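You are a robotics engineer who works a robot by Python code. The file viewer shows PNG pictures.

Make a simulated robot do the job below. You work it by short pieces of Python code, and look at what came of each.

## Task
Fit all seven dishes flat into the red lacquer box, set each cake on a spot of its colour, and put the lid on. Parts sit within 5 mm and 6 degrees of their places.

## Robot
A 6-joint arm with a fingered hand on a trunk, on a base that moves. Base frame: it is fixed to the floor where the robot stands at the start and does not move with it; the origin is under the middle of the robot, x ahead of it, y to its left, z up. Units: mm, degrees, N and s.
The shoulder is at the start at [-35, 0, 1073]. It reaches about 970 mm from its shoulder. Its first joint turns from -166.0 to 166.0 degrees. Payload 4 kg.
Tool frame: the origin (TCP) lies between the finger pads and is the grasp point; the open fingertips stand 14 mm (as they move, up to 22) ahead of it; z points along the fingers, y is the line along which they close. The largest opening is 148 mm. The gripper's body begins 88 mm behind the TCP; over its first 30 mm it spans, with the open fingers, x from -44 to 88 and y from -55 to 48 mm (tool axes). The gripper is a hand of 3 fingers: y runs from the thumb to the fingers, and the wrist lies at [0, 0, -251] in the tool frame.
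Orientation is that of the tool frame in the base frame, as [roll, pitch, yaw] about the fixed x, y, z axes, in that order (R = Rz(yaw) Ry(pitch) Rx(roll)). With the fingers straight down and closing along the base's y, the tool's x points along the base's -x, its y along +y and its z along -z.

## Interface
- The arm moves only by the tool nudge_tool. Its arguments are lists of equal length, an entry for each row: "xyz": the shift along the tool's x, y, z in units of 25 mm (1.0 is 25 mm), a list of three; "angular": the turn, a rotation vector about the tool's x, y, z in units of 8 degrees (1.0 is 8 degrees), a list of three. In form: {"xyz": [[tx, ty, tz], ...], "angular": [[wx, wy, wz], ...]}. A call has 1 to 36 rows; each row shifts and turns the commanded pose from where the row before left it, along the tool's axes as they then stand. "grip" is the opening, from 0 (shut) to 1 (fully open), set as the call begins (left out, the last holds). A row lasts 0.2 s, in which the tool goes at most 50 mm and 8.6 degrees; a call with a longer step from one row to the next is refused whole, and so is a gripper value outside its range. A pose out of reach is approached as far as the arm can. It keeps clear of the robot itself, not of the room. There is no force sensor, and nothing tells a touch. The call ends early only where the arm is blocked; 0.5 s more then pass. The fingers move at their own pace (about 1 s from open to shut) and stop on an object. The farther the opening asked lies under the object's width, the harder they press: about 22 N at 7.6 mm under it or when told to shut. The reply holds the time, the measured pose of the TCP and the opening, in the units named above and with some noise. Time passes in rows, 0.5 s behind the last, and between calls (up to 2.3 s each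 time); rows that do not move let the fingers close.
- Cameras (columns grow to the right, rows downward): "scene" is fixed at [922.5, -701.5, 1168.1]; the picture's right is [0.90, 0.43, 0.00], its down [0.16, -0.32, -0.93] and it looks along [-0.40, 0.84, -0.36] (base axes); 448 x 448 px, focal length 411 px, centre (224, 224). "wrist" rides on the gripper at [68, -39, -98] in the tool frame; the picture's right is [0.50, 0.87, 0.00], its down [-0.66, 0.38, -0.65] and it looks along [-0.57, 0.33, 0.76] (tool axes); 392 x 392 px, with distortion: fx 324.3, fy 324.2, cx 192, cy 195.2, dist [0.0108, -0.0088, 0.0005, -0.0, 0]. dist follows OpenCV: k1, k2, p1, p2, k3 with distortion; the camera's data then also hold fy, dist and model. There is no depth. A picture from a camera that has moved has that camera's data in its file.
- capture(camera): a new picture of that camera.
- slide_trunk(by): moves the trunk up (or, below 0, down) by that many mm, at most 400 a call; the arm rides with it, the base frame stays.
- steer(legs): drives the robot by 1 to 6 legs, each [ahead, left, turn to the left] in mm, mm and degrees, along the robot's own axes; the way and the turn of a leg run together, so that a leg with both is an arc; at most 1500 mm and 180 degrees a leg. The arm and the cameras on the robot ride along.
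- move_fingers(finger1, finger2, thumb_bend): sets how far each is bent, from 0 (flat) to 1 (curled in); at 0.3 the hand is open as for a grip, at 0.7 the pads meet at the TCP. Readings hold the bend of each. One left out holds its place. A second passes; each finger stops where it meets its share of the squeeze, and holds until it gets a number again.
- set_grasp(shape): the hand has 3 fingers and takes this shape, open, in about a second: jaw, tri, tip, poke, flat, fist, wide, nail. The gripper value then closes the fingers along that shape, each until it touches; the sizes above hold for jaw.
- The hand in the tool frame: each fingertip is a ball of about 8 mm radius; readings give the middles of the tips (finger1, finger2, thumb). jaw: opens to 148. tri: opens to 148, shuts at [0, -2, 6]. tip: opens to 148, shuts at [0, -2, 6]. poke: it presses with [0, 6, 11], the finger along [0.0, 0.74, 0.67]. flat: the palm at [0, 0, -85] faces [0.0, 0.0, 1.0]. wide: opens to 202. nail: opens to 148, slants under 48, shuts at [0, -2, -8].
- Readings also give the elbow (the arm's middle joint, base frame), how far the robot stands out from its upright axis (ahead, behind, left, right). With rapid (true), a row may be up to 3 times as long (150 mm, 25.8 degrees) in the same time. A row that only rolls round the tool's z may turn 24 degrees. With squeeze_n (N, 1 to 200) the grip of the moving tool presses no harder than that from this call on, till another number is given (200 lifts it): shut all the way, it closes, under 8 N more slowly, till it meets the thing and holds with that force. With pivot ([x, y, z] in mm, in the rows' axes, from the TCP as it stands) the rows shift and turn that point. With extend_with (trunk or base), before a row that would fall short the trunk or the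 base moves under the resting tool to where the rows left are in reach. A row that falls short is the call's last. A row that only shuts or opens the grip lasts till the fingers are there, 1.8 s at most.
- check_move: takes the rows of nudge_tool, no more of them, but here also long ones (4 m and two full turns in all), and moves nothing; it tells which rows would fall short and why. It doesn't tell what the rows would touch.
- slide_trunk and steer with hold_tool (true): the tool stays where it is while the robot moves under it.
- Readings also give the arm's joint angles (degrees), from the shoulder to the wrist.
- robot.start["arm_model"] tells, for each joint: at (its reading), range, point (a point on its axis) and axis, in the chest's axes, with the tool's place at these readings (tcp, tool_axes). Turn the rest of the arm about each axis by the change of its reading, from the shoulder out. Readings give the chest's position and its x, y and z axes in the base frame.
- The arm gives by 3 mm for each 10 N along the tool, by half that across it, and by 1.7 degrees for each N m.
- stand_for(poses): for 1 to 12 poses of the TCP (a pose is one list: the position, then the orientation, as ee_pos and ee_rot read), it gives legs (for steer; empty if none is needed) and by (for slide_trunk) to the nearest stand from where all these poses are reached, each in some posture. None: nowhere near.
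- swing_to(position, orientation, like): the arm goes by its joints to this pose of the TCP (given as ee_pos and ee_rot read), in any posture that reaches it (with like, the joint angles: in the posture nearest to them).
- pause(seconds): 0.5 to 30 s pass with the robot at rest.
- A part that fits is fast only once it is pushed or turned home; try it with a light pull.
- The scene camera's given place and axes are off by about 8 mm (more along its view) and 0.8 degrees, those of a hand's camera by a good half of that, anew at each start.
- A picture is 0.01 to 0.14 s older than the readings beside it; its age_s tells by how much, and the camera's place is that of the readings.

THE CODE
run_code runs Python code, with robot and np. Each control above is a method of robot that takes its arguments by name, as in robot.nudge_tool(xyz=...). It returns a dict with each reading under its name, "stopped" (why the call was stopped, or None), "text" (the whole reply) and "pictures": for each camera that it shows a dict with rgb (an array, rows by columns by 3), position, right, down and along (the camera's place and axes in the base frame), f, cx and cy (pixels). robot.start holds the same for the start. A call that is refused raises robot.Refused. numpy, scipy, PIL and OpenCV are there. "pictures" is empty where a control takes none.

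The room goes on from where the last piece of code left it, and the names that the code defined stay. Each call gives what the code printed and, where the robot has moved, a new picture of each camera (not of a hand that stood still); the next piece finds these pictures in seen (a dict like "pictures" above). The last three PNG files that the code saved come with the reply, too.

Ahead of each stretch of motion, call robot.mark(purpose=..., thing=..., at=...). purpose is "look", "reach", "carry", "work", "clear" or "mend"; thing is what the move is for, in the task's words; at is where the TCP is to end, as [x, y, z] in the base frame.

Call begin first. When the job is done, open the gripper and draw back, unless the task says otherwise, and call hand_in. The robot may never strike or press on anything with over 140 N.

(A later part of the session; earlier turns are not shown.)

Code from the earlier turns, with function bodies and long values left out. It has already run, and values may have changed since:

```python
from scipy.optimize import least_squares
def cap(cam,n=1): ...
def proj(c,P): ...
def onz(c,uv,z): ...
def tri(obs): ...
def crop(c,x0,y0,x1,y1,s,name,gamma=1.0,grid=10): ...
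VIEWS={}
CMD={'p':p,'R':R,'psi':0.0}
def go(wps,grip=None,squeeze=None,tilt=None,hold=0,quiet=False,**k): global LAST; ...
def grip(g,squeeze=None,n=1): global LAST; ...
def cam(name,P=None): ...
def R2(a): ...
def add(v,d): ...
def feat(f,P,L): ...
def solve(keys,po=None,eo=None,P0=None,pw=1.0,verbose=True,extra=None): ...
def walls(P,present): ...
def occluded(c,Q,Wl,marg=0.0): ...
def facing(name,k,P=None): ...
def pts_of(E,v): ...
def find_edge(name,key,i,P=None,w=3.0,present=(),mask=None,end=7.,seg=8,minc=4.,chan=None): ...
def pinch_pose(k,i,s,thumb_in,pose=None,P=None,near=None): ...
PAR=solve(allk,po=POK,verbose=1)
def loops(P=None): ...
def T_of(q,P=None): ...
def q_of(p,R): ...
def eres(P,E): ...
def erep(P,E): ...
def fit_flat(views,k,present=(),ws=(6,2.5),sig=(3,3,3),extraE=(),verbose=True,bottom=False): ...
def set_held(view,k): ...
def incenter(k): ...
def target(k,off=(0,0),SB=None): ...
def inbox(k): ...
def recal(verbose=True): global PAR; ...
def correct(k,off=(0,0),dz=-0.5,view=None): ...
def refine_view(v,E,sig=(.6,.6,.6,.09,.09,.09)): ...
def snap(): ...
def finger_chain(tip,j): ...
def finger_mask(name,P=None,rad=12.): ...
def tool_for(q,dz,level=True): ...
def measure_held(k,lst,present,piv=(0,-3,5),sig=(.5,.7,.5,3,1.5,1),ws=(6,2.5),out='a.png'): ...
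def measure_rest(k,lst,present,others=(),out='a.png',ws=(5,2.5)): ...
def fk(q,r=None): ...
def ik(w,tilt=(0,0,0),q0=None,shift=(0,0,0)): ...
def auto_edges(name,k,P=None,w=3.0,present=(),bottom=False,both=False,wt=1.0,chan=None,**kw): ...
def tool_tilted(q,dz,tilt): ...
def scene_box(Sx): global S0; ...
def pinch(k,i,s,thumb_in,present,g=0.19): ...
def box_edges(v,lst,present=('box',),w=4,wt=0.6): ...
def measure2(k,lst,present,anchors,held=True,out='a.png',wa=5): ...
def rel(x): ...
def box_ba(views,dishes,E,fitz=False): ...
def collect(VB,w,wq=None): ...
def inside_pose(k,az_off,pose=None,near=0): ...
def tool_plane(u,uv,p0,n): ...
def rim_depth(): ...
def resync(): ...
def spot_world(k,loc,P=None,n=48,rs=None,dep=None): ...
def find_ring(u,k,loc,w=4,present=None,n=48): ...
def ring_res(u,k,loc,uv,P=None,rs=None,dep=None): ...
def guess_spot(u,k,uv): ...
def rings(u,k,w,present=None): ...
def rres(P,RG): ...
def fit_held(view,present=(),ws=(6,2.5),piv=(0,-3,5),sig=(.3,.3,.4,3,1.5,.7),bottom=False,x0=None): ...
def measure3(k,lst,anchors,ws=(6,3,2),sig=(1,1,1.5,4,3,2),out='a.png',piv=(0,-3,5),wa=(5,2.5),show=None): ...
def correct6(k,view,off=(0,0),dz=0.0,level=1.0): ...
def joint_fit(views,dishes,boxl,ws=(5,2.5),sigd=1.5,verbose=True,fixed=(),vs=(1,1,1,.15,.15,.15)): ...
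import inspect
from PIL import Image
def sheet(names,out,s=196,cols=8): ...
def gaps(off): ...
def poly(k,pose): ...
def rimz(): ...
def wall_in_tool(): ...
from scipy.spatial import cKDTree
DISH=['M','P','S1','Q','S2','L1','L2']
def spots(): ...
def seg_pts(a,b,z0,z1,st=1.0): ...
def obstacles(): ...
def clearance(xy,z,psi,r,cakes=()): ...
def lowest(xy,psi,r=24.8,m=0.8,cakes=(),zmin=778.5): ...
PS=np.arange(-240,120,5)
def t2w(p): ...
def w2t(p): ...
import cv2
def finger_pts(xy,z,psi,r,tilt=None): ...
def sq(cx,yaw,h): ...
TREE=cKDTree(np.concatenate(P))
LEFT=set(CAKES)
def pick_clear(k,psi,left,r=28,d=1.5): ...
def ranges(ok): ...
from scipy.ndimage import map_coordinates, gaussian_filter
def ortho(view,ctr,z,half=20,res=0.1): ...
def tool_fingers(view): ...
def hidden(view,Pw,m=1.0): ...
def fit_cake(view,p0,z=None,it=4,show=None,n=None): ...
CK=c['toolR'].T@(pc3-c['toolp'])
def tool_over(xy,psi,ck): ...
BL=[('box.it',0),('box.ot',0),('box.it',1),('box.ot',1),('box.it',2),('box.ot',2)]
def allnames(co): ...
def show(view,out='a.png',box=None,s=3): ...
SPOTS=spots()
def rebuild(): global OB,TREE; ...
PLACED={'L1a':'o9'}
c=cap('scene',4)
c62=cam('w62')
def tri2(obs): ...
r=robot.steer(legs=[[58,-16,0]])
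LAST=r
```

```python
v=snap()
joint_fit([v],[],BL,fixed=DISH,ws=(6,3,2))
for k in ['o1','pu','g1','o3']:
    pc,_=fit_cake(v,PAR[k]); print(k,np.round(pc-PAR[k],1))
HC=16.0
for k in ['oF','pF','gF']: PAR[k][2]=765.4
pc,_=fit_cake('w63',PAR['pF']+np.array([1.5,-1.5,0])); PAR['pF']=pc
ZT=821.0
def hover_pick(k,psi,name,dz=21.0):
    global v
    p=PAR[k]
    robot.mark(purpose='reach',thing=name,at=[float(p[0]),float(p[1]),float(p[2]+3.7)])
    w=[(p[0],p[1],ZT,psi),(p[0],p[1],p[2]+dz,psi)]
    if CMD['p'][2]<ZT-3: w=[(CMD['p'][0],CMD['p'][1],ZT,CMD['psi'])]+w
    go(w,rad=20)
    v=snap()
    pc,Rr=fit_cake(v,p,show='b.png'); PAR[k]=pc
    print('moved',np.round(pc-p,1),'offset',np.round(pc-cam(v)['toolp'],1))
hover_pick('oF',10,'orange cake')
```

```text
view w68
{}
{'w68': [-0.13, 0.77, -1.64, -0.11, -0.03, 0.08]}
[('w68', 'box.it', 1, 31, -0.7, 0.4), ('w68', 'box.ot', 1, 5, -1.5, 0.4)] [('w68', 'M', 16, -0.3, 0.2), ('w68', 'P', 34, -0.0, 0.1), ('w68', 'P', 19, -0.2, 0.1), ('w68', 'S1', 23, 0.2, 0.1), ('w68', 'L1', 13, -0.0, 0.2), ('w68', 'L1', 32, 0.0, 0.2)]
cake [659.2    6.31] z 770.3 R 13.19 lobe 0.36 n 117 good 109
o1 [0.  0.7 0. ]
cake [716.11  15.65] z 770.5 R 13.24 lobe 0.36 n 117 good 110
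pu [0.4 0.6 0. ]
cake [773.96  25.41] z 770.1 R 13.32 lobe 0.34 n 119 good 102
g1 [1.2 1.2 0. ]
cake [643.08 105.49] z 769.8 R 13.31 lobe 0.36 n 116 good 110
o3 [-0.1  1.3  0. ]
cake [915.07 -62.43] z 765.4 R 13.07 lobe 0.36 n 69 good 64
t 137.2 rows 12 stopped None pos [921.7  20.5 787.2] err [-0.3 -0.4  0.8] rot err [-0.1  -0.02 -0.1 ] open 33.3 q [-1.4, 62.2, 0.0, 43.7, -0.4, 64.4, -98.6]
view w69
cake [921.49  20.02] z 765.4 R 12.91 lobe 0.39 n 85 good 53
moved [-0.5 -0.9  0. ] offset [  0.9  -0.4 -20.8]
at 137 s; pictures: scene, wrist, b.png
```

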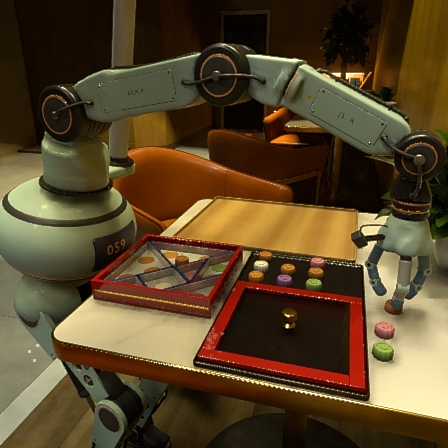

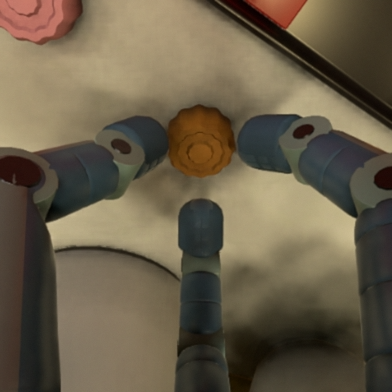

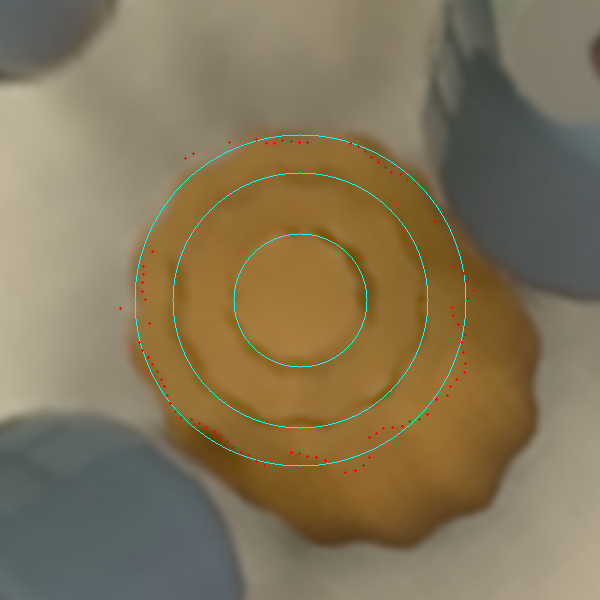

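```python
RR=[5.5,10.25,13.3]
def fit_cake(view,p0,z=None,show=None,verbose=True,free=False):
    c=cam(view); im=np.asarray(VIEWS[view]['rgb'],float)
    ctr=np.array(p0[:2],float); z=p0[2] if z is None else z
    th=np.radians(np.arange(0,360,4.)); U=np.c_[np.cos(th),np.sin(th)]
    rr=np.arange(1.5,17.5,0.1); lg=np.log(im+8)
    def polar(ctr):
        Pw=np.concatenate([ctr+U[:,None,:]*rr[None,:,None],np.full((len(th),len(rr),1),z)],2).reshape(-1,3)
        uv=proj(c,Pw); I=np.stack([map_coordinates(lg[...,i],[uv[:,1],uv[:,0]],order=3,mode='nearest').reshape(len(th),-1) for i in range(3)],-1)
        L=I[...,:2].mean(2)
        dark=gaussian_filter(L,(0.6,3.5),order=(0,2),mode=('wrap','nearest'))
        G=gaussian_filter(I,(0.5,2.0,0),order=(0,1,0),mode=('wrap','nearest','nearest'))
        return dark,np.linalg.norm(G,axis=2)
    # coarse search on the two dark rings
    best=None
    hp=gaussian_filter(lg[...,:2].mean(2),2.2)-gaussian_filter(lg[...,:2].mean(2),0.6); hp=np.clip(hp,-0.06,0.06)
    for dx in np.arange(-4,4.1,0.5):
        for dy in np.arange(-4,4.1,0.5):
            e=np.concatenate([ctr+(dx,dy)+U*r_ for r_ in (RR[0],RR[1]-0.25,RR[1]+0.25)]); uv=proj(c,np.c_[e,np.full(len(e),z)])
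            s_=map_coordinates(hp,[uv[:,1],uv[:,0]],order=1,mode='nearest').mean()
            if best is None or s_>best[0]: best=(s_,dx,dy)
    ctr=ctr+best[1:]
    for w in (1.4,1.1,1.0):
        dark,G=polar(ctr); pts=[];idx=[]
        for i,(A,r0) in enumerate(((dark,RR[0]),(dark,RR[1]),(G,RR[2]))):
            sel=np.where(abs(rr-r0)<=w)[0]; j=np.argmax(A[:,sel],1); st=A[np.arange(len(th)),sel[j]]
            e=ctr+U*rr[sel[j]][:,None]; E3=np.c_[e,np.full(len(e),z)]; ue=proj(c,E3)
            ok=(j>0)&(j<len(sel)-1)&~hidden(view,E3,0.3)&(ue.min(1)>2)&(ue.max(1)<389)&(st>0.3*np.median(st))
            pts.append(e[ok]); idx+= [i]*ok.sum()
        e=np.concatenate(pts); idx=np.array(idx); r0=np.array(RR)[idx]
        def f(x):
            d=e-x[:2]; a=np.arctan2(d[:,1],d[:,0])
            return np.r_[np.linalg.norm(d,axis=1)-r0*(x[2]+x[3]*np.cos(12*a)+x[4]*np.sin(12*a)),(x[2]-1)*10]
        s=least_squares(f,np.r_[ctr,1,0,0],loss='cauchy',f_scale=0.25); ctr=s.x[:2]
    res=f(s.x)[:-1]
    if verbose: print('cake',np.round(ctr,2),'z',round(z,1),'scale',round(s.x[2],3),'good',[int((abs(res[idx==i])<0.3).sum()) for i in range(3)],'med',[round(float(np.median(res[idx==i])),2) if (idx==i).any() else None for i in range(3)])
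    if show:
        o=np.clip(255*(np.clip(ortho(view,ctr,z,half=24,res=0.08),0,255)/255)**0.6,0,255).astype(np.uint8).copy()
        for r_ in RR: cv2.circle(o,(300,300),int(r_/0.08),(0,255,255),1)
        for q in e: cv2.circle(o,(int(300-(q[1]-ctr[1])/0.08),int(300-(q[0]-ctr[0])/0.08)),1,(255,0,0),-1)
        Image.fromarray(o).save(show)
    return np.r_[ctr,z],s.x[2]
for u,p in [('w62',PAR['o9']),('w63',PAR['o9']),('w64',PAR['o9']),('w65',(488.3,-6,797.3)),('w67',(490.9,-6.9,777)),('w68',PAR['o1']),('w68',PAR['pu'])]: fit_cake(u,np.array(p))
pc,_=fit_cake(v,PAR['oF'],show='b.png'); print(pc-cam(v)['toolp'])
```

```text
cake [830.77  33.59] z 770.2 scale 0.991 good [72, 76, 45] med [0.05, -0.09, 0.11]
cake [831.33  33.56] z 770.2 scale 0.994 good [51, 51, 60] med [0.09, -0.07, 0.01]
cake [832.24  33.23] z 770.2 scale 0.991 good [48, 61, 45] med [0.13, -0.07, 0.01]
cake [488.3   -6.35] z 797.3 scale 0.996 good [44, 81, 45] med [0.07, -0.04, 0.01]
cake [491.5   -7.46] z 777.0 scale 0.98 good [52, 76, 53] med [0.16, -0.08, 0.02]
cake [658.59   5.98] z 770.3 scale 0.97 good [60, 67, 33] med [0.06, -0.07, 0.15]
cake [718.89  19.22] z 770.5 scale 1.009 good [14, 24, 11] med [-0.07, 0.11, -0.03]
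cake [921.65  20.12] z 765.4 scale 0.979 good [68, 69, 32] med [0.07, -0.07, 0.2]
[  1.05310728  -0.30529541 -20.76637015]
at 137 s; pictures: b.png
```

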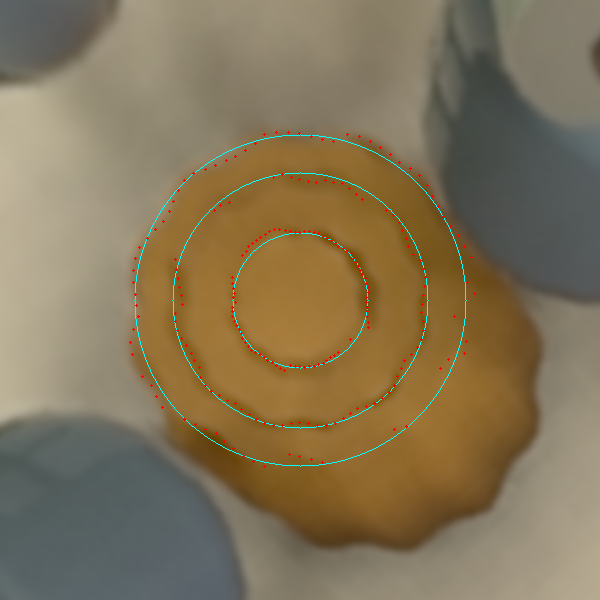

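```python
RR=[5.5*0.995,10.25*0.977,13.3*0.986]
def measure_cake(view,p,wz=0.5,show=None):
    pc,sc=fit_cake(view,p,verbose=False); c=cam(view)
    h=c['position'][2]-pc[2]; dz=-wz*h*(1/sc-1); dz=float(np.clip(dz,-1.5,1.5))
    o=np.array(c['position']); pz=o+(pc-o)*(h-dz)/h
    pc,sc=fit_cake(view,pz,show=show); return pc
def take(k,spot,name,g=0.265,top=3.6):
    global v,CK
    c=cam(v); pc=measure_cake(v,PAR[k]); d=pc-c['toolp']+np.array([0,0,top]); print('step',np.round(d,1))
    n_=CMD['p']+d
    go([(n_[0],n_[1],n_[2]+9,CMD['psi']),(n_[0],n_[1],n_[2],CMD['psi'])],grip=g,rad=4,vmax=14)
    v=snap(); pc=measure_cake(v,pc); c=cam(v); o=pc-c['toolp']; print('offset',np.round(o,1))
    if np.hypot(*o[:2])>3 or abs(o[2]+top)>2.0: print('CHECK before closing'); return False
    return close_on(pc,spot,name)
def close_on(pc,spot,name):
    global v,CK
    sp=SPOTS[spot][2]
    robot.mark(purpose='carry',thing=name,at=[float(sp[0]),float(sp[1]),793.0])
    grip(0,squeeze=5)
    v=snap(); pc=measure_cake(v,pc,show='b.png'); c=cam(v); CK=c['toolR'].T@(pc-c['toolp'])
    T=np.array(LAST['fingertips']); rs=np.linalg.norm(T[:,:2],axis=1); Ud=np.array([[0.866,0.5],[-0.866,0.5],[0,-1]])
    print('cake in tool',np.round(CK,2),'by tips',np.round(Ud.T@rs*2/3,2))
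    return True
take('oF','L1c','orange cake')
```

```text
cake [921.75  20.22] z 765.1 scale 0.997 good [70, 72, 36] med [0.02, -0.02, 0.06]
step [  1.2  -0.2 -17.4]
t 138.3 rows 3 stopped None pos [922.2  19.9 769.7] err [-0.9 -0.8  0.7] rot err [-0.2  -0.03 -0.1 ] open 40.3 q [-1.4, 64.4, 0.0, 42.1, -0.4, 63.8, -98.6]
view w70
cake [922.49  21.22] z 765.4 scale 1.002 good [66, 70, 50] med [-0.01, -0.0, 0.01]
offset [ 0.   0.6 -4.6]
t 139.4 grip: open 26.0 tips [[17.4, 9.8, 6.3], [-18.5, 11.1, 5.9], [-0.7, -22.1, 6.4]] err [-1.2 -0.5  0.9] [-0.2  -0.03 -0.1 ] None
view w71
cake [924.    20.52] z 765.7 scale 1.004 good [67, 66, 44] med [0.0, -0.01, 0.01]
cake in tool [-1.7  -0.77  4.47] by tips [-0.93 -0.89]
at 139 s; pictures: scene, wrist, b.png
```

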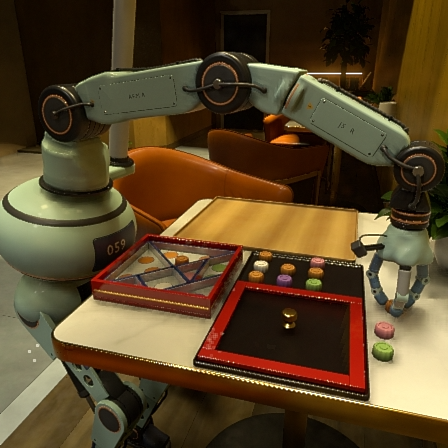

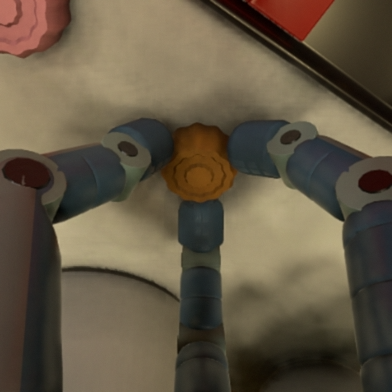

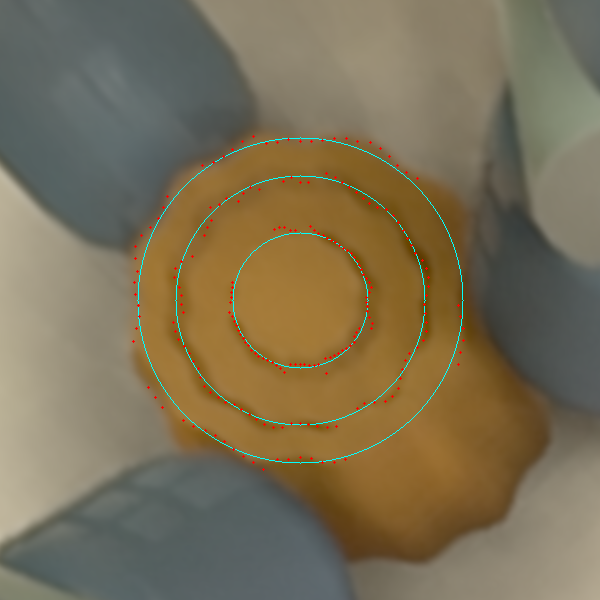

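```python
def cake_xy(view):
    c=cam(view); return c['toolp']+c['toolR']@CK
def hover_place(spot,psi,dz=9.0):
    global v,CK
    sp=SPOTS[spot][2]; t=tool_over(sp,psi,CK)
    zl=lowest2(t,psi,spot); print('lowest',zl)
    go([(CMD['p'][0],CMD['p'][1],ZT+2,CMD['psi']),(t[0],t[1],ZT+2,psi),(t[0],t[1],max(zl+dz,801),psi)],rad=20)
    v=snap(); locate(v)
    c=cam(v); pc=measure_cake(v,cake_xy(v),show='b.png'); ck=c['toolR'].T@(pc-c['toolp']); print('cake in tool',np.round(ck,2),'was',np.round(CK,2))
    if np.linalg.norm(ck-CK)<2.0: CK=(CK+ck)/2
    else: print('CHECK: cake moved'); CK=ck
    print('cake-spot',np.round(cake_xy(v)-sp,2)); show(v)
def lowest2(t,psi,spot,r=24.6,m=0.5):
    cakes=[np.r_[SPOTS[s][2][:2],776.7] for s in PLACED]
    z=806.0
    while z>778 and clearance(t,z-0.25,psi,r,cakes)>=m: z-=0.25
    return z
def locate(u):
    joint_fit([u],[],BL,fixed=DISH,ws=(6,3,2))
CK=(CK+np.array([-0.93,-0.89,3.8]))/2
LEFT.discard('oF')
hover_place('L1c',10)
```

```text
lowest 793.5
t 142.4 rows 13 stopped None pos [527.2  39.  802.5] err [0.6 0.6 0. ] rot err [-0.2  -0.03 -0.  ] open 26.1 q [-6.3, 17.8, 0.0, 142.8, -7.2, 9.8, -86.8]
view w72
{}
{'w72': [-1.61, 0.14, -0.27, -0.07, -0.02, 0.08]}
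[('w72', 'box.ot', 1, 10, -1.2, 1.3)] [('w72', 'P', 7, 0.0, 0.3), ('w72', 'S1', 12, 0.0, 0.1), ('w72', 'L1', 15, 0.0, 0.5), ('w72', 'L1', 19, 0.4, 0.1)]
cake [528.    37.83] z 797.3 scale 1.0 good [53, 76, 45] med [0.09, -0.02, -0.05]
cake in tool [-1.54 -0.92  4.15] was [-1.32 -0.83  4.14]
cake-spot [-0.15 -0.01 36.32]
at 142 s; pictures: scene, wrist, b.png, a.png
```

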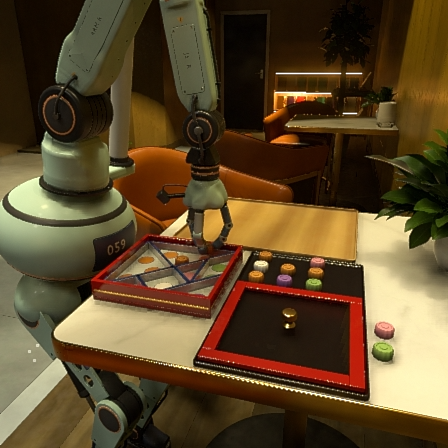

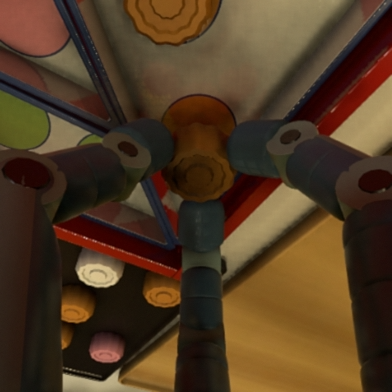

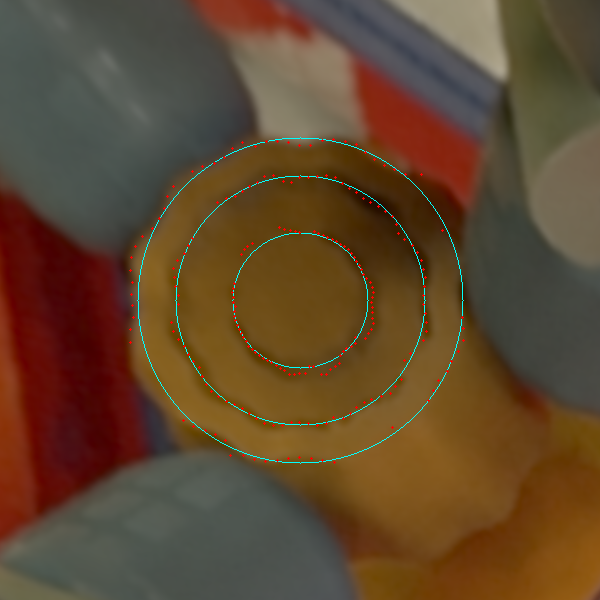

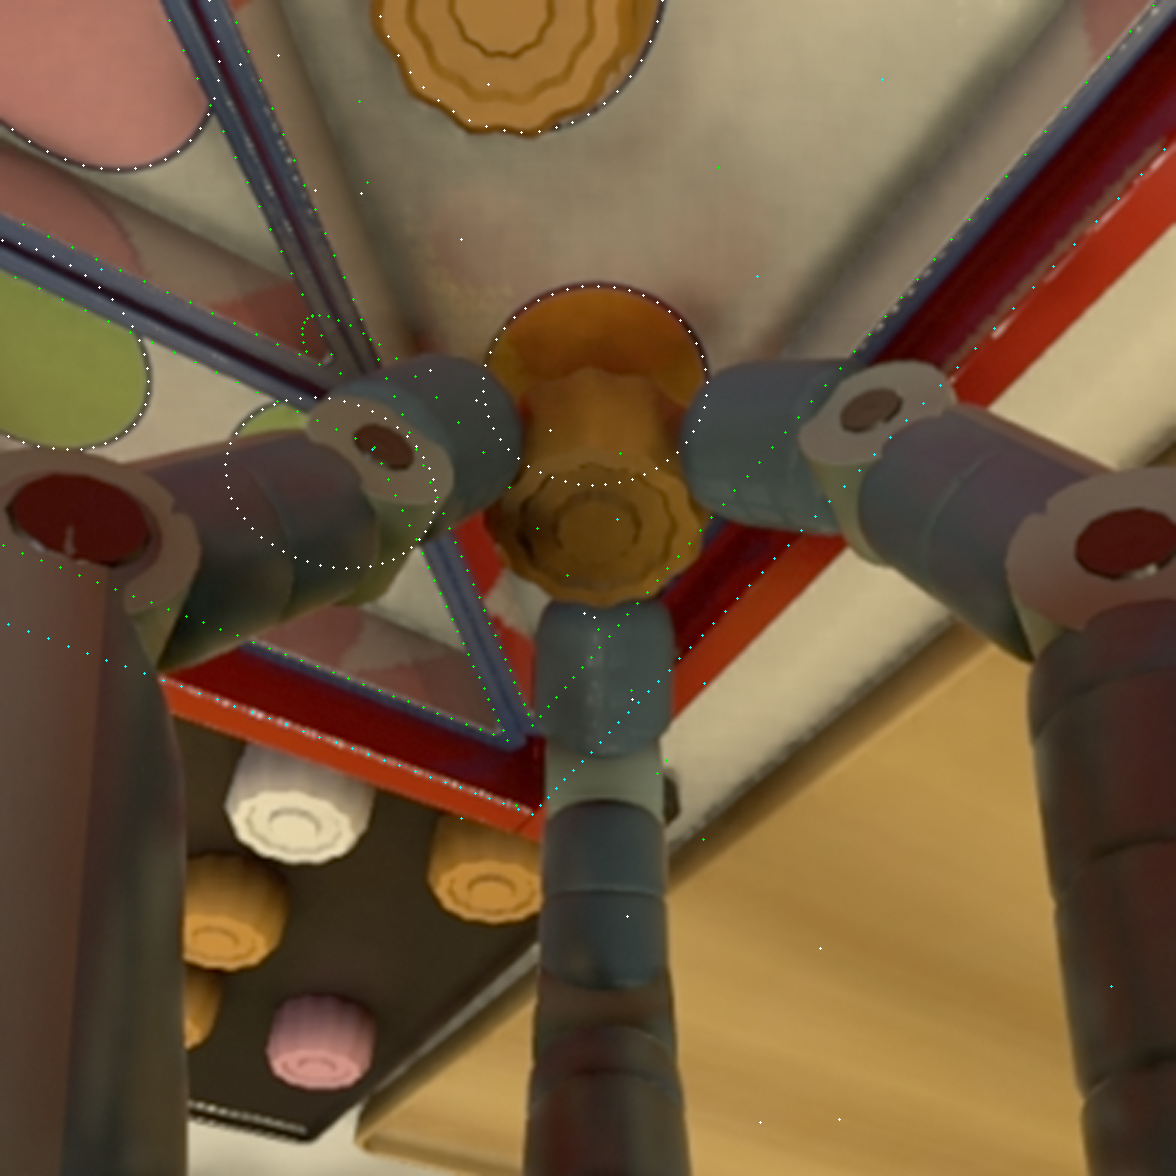

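```python
def put(spot,k,name,g=0.22,tol=1.6):
    global v
    sp=SPOTS[spot][2]; c=cam(v); psi=CMD['psi']
    dxy=(sp-cake_xy(v))[:2]; t=c['toolp'][:2]+dxy
    zl=lowest2(t,psi,spot); d=np.r_[dxy,zl-c['toolp'][2]]; print('step',np.round(d,1),'to',zl)
    n_=CMD['p']+d
    go([(n_[0],n_[1],n_[2]-0.55*d[2],psi),(n_[0],n_[1],n_[2],psi)],rad=2,vmax=7)
    v=snap(); locate(v); e=cake_xy(v)-sp; print('cake-spot',np.round(e,2),'tool z',round(cam(v)['toolp'][2],1))
    if np.hypot(*e[:2])>tol: print('CHECK before opening'); show(v); return False
    return let_go(spot,k,name,g)
def let_go(spot,k,name,g=0.22):
    global v
    sp=SPOTS[spot][2]
    robot.mark(purpose='clear',thing=name,at=[float(CMD['p'][0]),float(CMD['p'][1]),ZT])
    grip(g)
    v=snap(); locate(v)
    pc,sc=fit_cake(v,np.r_[sp[:2],776.6],show='b.png'); print('RESULT',spot,np.round((pc-sp)[:2],2))
    PLACED[spot]=k; LEFT.discard(k); RES[spot]=(pc-sp)[:2]; show(v); return True
RES={}
put('L1c','oF','orange cake')
```

```text
step [ 0.1  0.  -7.7] to 793.75
t 143.5 rows 3 stopped None pos [528.   38.8 795.3] err [1.3 0.3 0.5] rot err [-0.1  -0.02 -0.1 ] open 26.1 q [-6.3, 19.3, 0.0, 142.5, -8.0, 8.7, -86.1]
view w73
{}
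{'w73': [-1.45, 0.88, -0.02, -0.03, -0.02, 0.14]}
[('w73', 'box.ot', 1, 9, -0.9, 1.0)] [('w73', 'P', 4, 0.0, 0.0), ('w73', 'S1', 11, 0.0, 0.1), ('w73', 'L1', 14, 0.0, 0.4), ('w73', 'L1', 16, 0.3, 0.1)]
cake-spot [ 0.82  0.03 29.5 ] tool z 794.6
t 144.4 grip: open 32.5 tips [[20.0, 12.6, 6.0], [-19.3, 11.9, 6.5], [-0.3, -24.3, 5.8]] err [1.4 0.3 0.5] [-0.1  -0.02 -0.1 ] None
view w74
{}
{'w74': [-1.48, 0.84, 0.01, 0.03, -0.05, 0.18]}
[('w74', 'box.ot', 1, 12, -1.1, 0.9)] [('w74', 'P', 4, -0.2, 0.0), ('w74', 'S1', 11, 0.2, 0.1), ('w74', 'L1', 15, 0.0, 0.5), ('w74', 'L1', 20, 0.4, 0.5)]
cake [529.36  38.27] z 776.6 scale 1.005 good [56, 86, 52] med [0.17, -0.03, -0.02]
RESULT L1c [1.34 0.41]
at 144 s; pictures: scene, wrist, b.png, a.png
```

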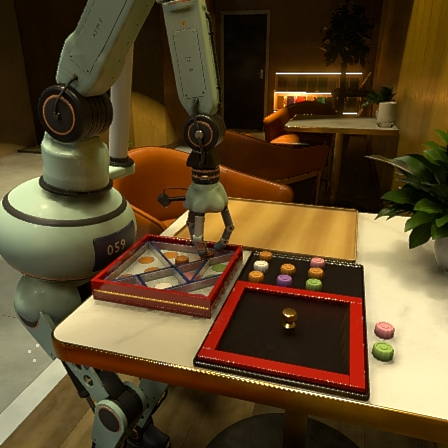

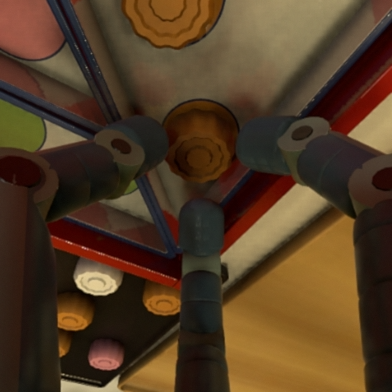

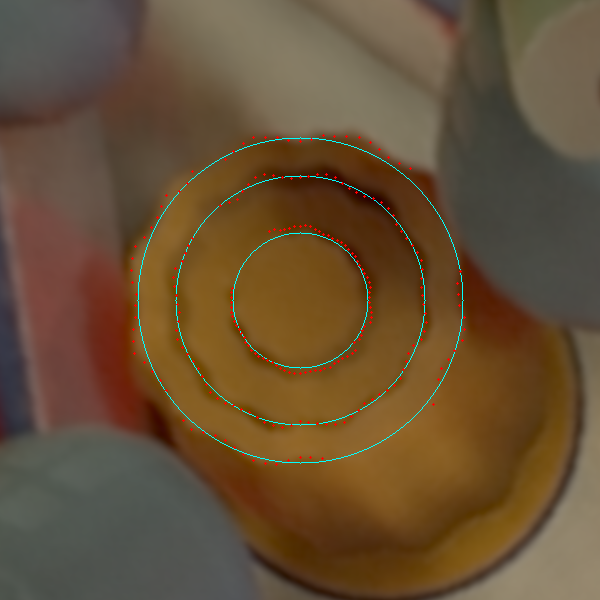

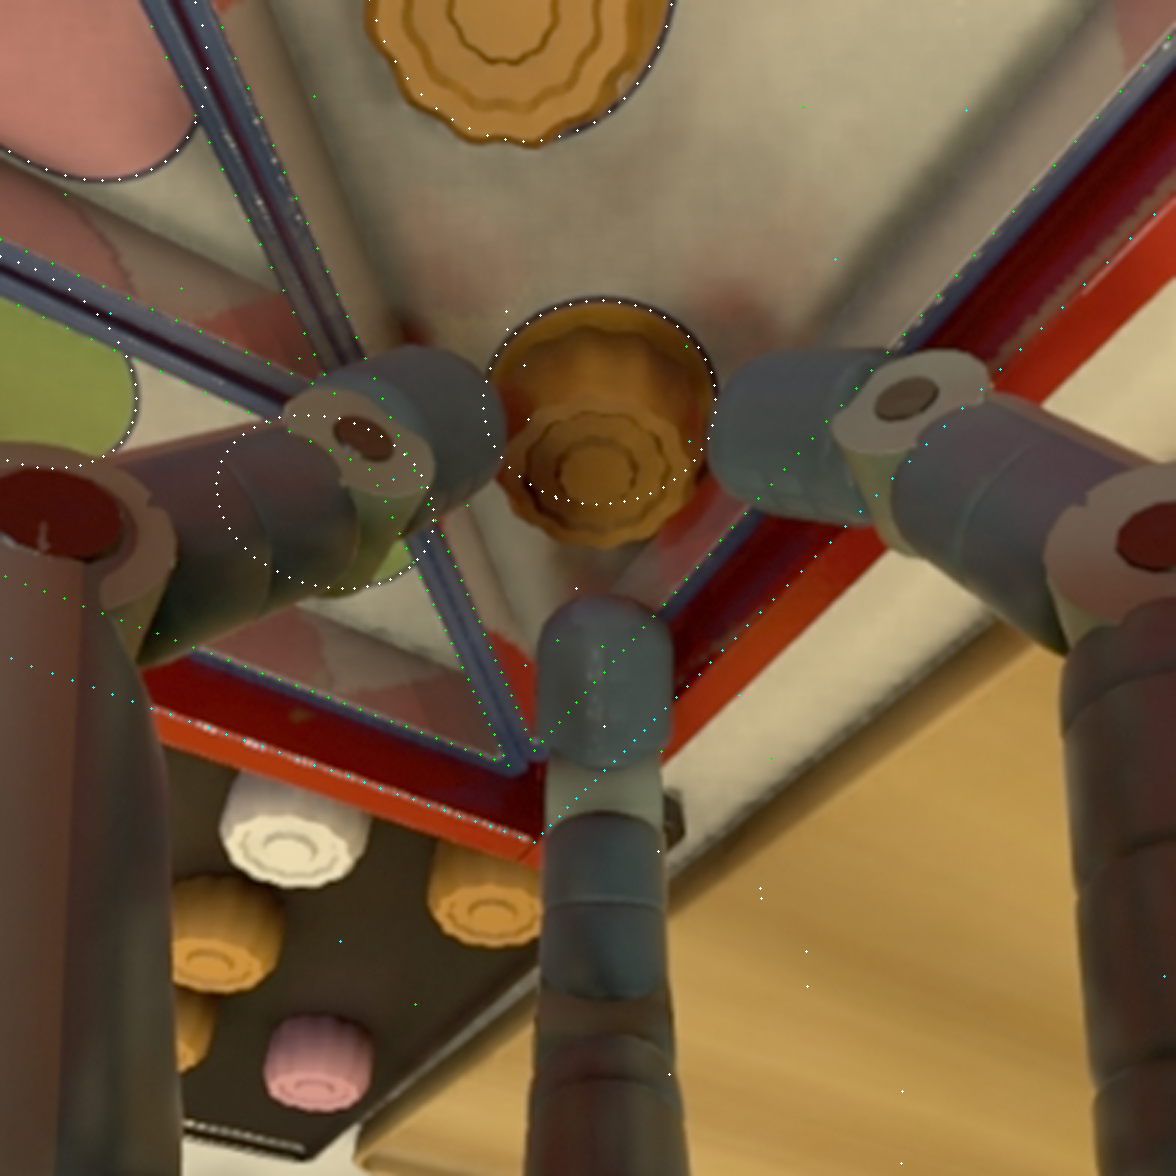

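```python
crop(VIEWS['w71'],190,0,392,170,7,'a.png',gamma=0.5)
c=cap('scene',6); crop(c,180,340,400,410,7,'b.png',gamma=0.45)
crop(VIEWS['w63'],60,150,330,290,6,'c.png',gamma=0.5)
```

```text
at 144 s; pictures: a.png, b.png, c.png
```

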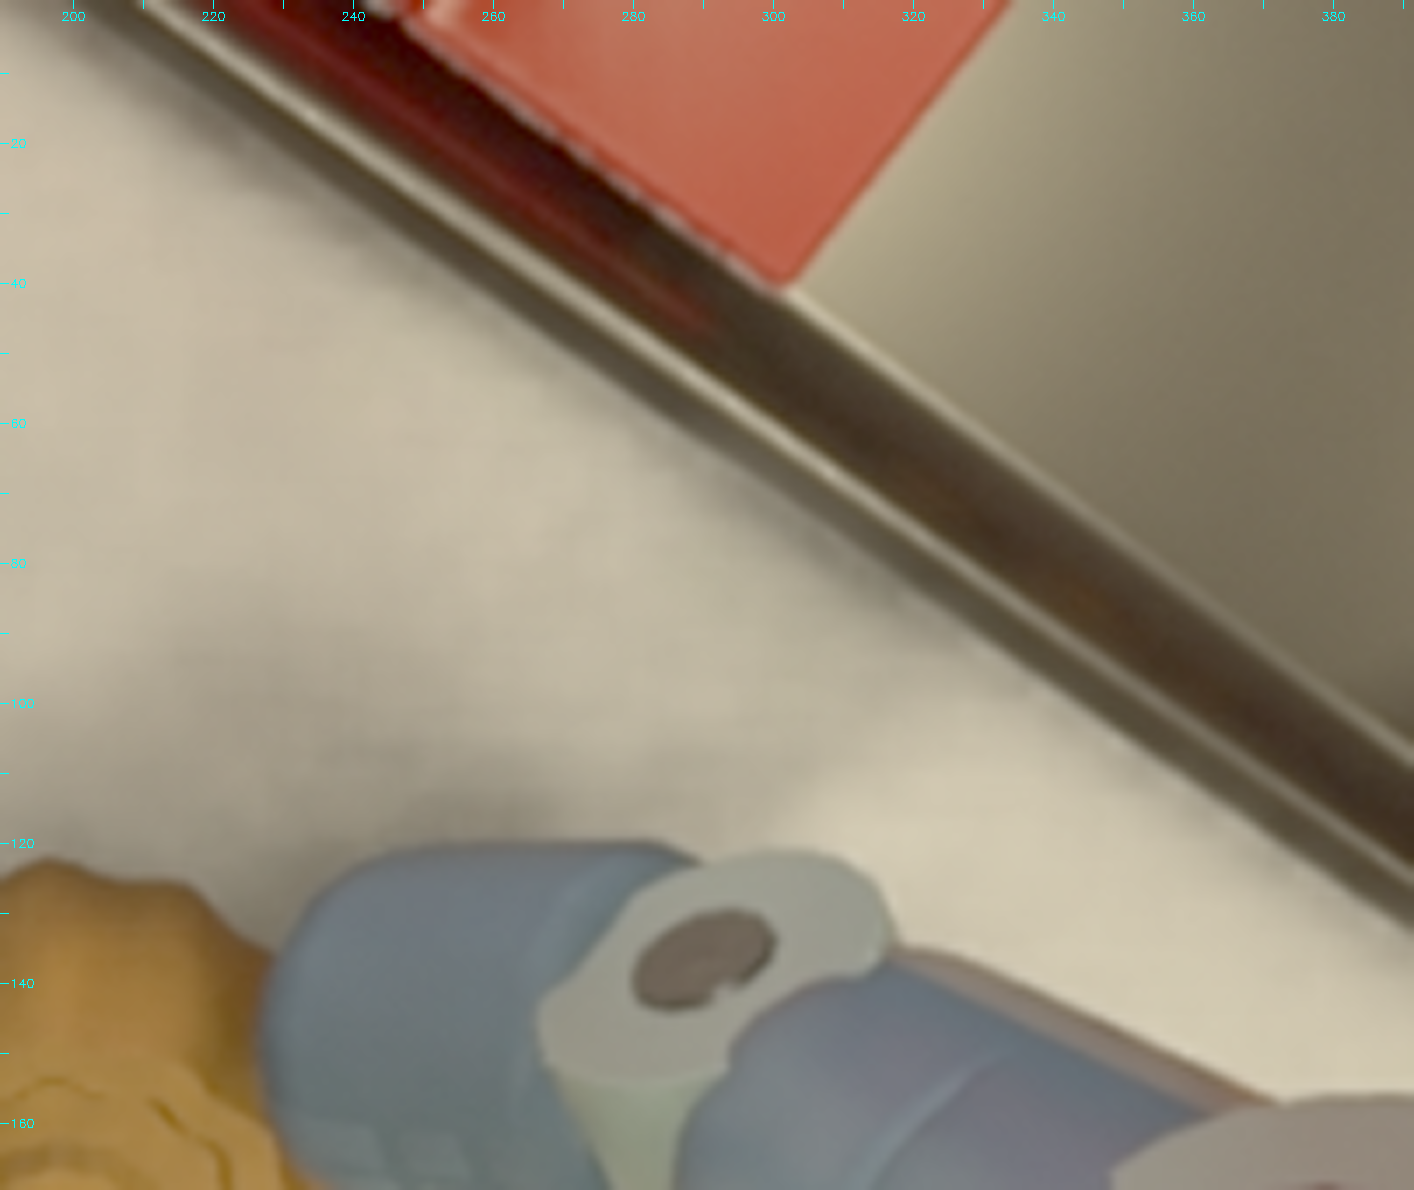

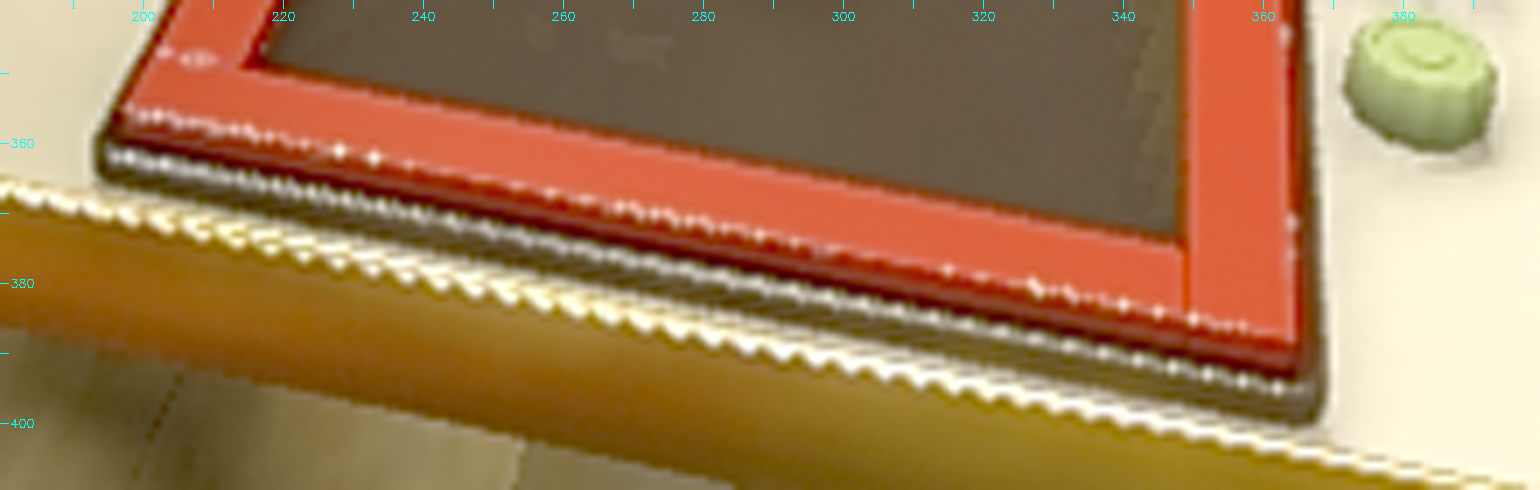

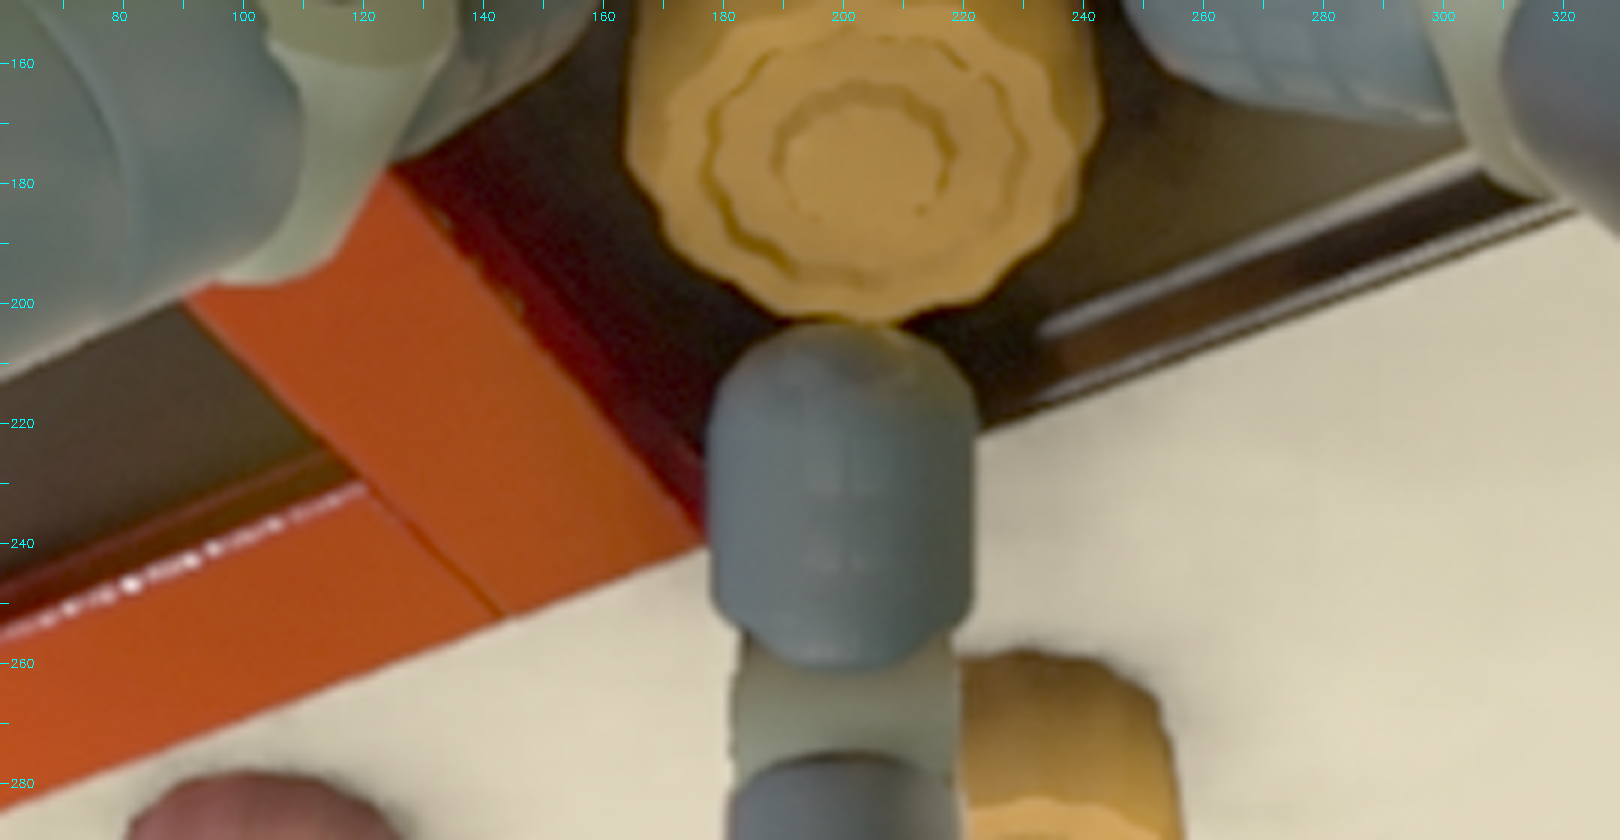

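```python
def lidloc(p): return (np.array(p)[:2]-PAR['lid'][:2])@R2(PAR['lid'][2])
for z in (754,756,758):
    a=[lidloc(np.ravel(onz(cam('w71'),np.array(uv,float),z))) for uv in [(203,0),(300,67.5),(391,132)]]
    b=[lidloc(np.ravel(onz(cam('w63'),np.array(uv,float),z))) for uv in [(223,222),(322,185)]]
    print(z,np.round(a,1).tolist(),np.round(b,1).tolist())
print('lid corner',np.round(lidloc(np.ravel(onz(cam('w71'),np.array([301.,42]),765.4))),1))
print('lid edge w63',np.round([lidloc(np.ravel(onz(cam('w63'),np.array(uv,float),765.4))) for uv in [(143,253),(176,240),(60,284.5),(124,178)]],1))
pc,_=fit_cake('w71',PAR['pF']); print(lidloc(pc),lidloc(PAR['pF']),lidloc(PAR['gF']))
TRAYP=[]
for a_ in (125.0,123.5,122):
    V=np.array([[a_,-125],[a_,280]])@R2(PAR['lid'][2]).T+PAR['lid'][:2]; TRAYP.append(seg_pts(V[0],V[1],750 if a_==125 else 757,756.5 if a_==125 else 758))
_rebuild=rebuild
def rebuild():
    global TREE
    _rebuild(); TREE=cKDTree(np.concatenate([TREE.data]+TRAYP))
rebuild()
left=set(LEFT)
for k in ['pF','gF']:
    for r_ in (24.6,26,28):
        cl=np.array([pick_clear(k,p,left,r=r_,d=1.7) for p in PS])
        print(k,r_,'best',round(cl.max(),1),[(int(p),round(float(x),1)) for p,x in zip(PS,cl) if x>cl.max()-1.2])
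    left.discard(k)
```

```text
754 [[125.1, 89.5], [124.9, 129.0], [125.2, 177.3]] [[128.1, 137.0], [128.3, 187.3]]
756 [[124.8, 89.3], [124.7, 128.1], [124.9, 175.5]] [[126.2, 137.7], [126.4, 187.2]]
758 [[124.5, 89.0], [124.4, 127.2], [124.6, 173.8]] [[124.3, 138.5], [124.5, 187.1]]
lid corner [117.7 118.9]
lid edge w63 [[117.8  96.3]
 [117.4 115.9]
 [117.9  39.9]
 [ 74.5 116.9]]
cake [914.88 -61.38] z 765.4 scale 0.997 good [25, 22, 24] med [-0.01, 0.06, -0.02]
[153.63415884  39.87291143] [153.65648024  38.80919021] [146.67426305 -17.93944847]
pF 24.6 best 6.5 [(-25, 5.7), (-20, 6.5)]
pF 26 best 5.9 [(-25, 5.0), (-20, 5.9)]
pF 28 best 5.0 [(-25, 4.1), (-20, 5.0)]
gF 24.6 best 1.1 [(-140, 1.1), (-135, -0.0), (-25, 0.3), (-20, 0.7), (100, 0.7)]
gF 26 best 0.6 [(-140, 0.6), (-25, -0.2), (-20, 0.3), (100, 0.3)]
gF 28 best 0.0 [(-140, 0.0), (-25, -1.0), (-20, -0.4), (100, -0.4)]
at 144 s; pictures: none, as the robot has not moved
```

```python
PAR['pF']=np.array([915.0,-62.0,765.2]); PAR['gF'][2]=765.2
hover_pick('pF',-20,'pink cake')
pc,_=fit_cake(v,PAR['gF']); print(lidloc(pc))
```

```text
t 147.5 rows 13 stopped None pos [915.7 -62.1 785.8] err [ 0.7 -0.1 -0.4] rot err [-0.09  0.03 -0.1 ] open 32.5 q [5.4, 61.6, 0.0, 45.2, 0.9, 63.6, -76.0]
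view w75
cake [915.9  -62.19] z 765.2 scale 1.001 good [64, 74, 69] med [0.05, -0.01, -0.01]
moved [ 0.9 -0.2  0. ] offset [ -0.   -0.4 -21.4]
cake [ 919.64 -120.67] z 765.2 scale 1.0 good [49, 45, 43] med [0.05, 0.05, -0.07]
[148.68967972 -19.39951264]
at 147 s; pictures: scene, wrist, b.png
```

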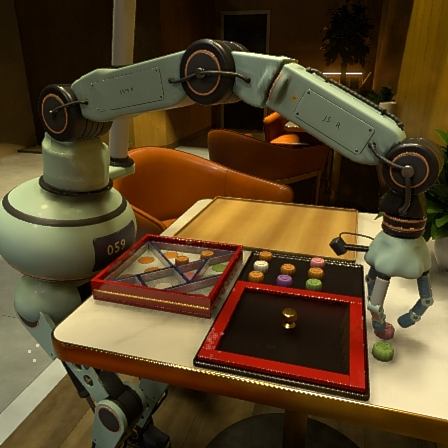

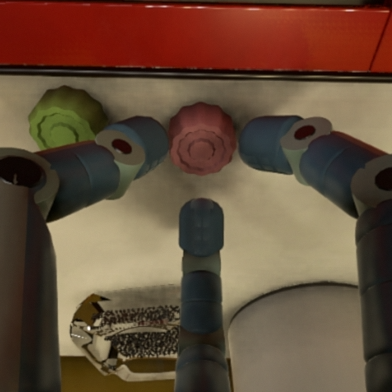

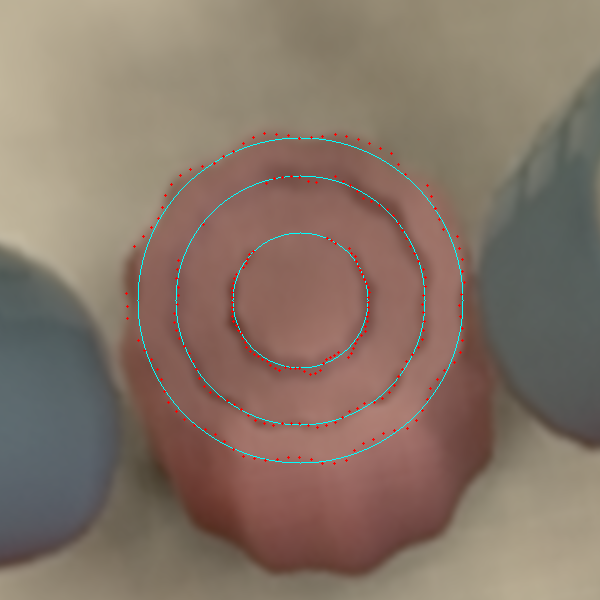

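```python
PAR['gF']=pc
ok=take('pF','S1a','pink cake',g=0.255)
if ok and 22<LAST['opening']<30:
    LEFT.discard('pF')
    hover_place('S1a',-20)
```

```text
cake [915.84 -62.2 ] z 765.3 scale 1.001 good [63, 74, 69] med [0.05, -0.0, -0.01]
step [ -0.1  -0.4 -17.7]
t 148.5 rows 3 stopped None pos [914.8 -63.1 769.5] err [-0.1 -0.7  1. ] rot err [-0.13 -0.06 -0.1 ] open 38.1 q [5.5, 63.2, 0.0, 44.8, 0.9, 62.3, -76.1]
view w76
cake [915.04 -62.84] z 765.2 scale 0.999 good [52, 64, 68] med [0.1, -0.03, -0.02]
offset [-0.1  0.  -3.5]
t 149.4 grip: open 25.2 tips [[17.9, 10.6, 6.6], [-18.0, 10.6, 6.3], [0.4, -20.2, 6.0]] err [-0.  -0.7  1.2] [-0.13 -0.06 -0.1 ] None
view w77
cake [915.9 -62.3] z 765.3 scale 1.001 good [46, 59, 65] med [0.13, -0.05, -0.02]
cake in tool [-0.54  0.75  3.63] by tips [-0.05  0.43]
lowest 795.0
t 152.5 rows 13 stopped None pos [530.5 -45.8 804. ] err [0.2 1.  0. ] rot err [-0.13 -0.06 -0.1 ] open 26.5 q [9.6, 18.1, 0.0, 141.8, 8.1, 10.6, -87.8]
view w78
{}
{'w78': [0.25, 0.54, -0.6, 0.05, -0.11, 0.01]}
[] [('w78', 'P', 8, -0.2, 0.1), ('w78', 'P', 23, -0.2, 0.1), ('w78', 'Q', 48, 0.1, 0.2), ('w78', 'L1', 37, -0.0, 0.3), ('w78', 'L1', 9, 0.2, 0.1)]
cake [530.52 -45.2 ] z 799.0 scale 1.001 good [63, 67, 54] med [0.01, -0.04, 0.06]
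cake in tool [-0.96  0.77  3.41] was [-0.54  0.75  3.63]
cake-spot [-0.75  1.16 37.86]
at 152 s; pictures: scene, wrist, b.png, a.png
```

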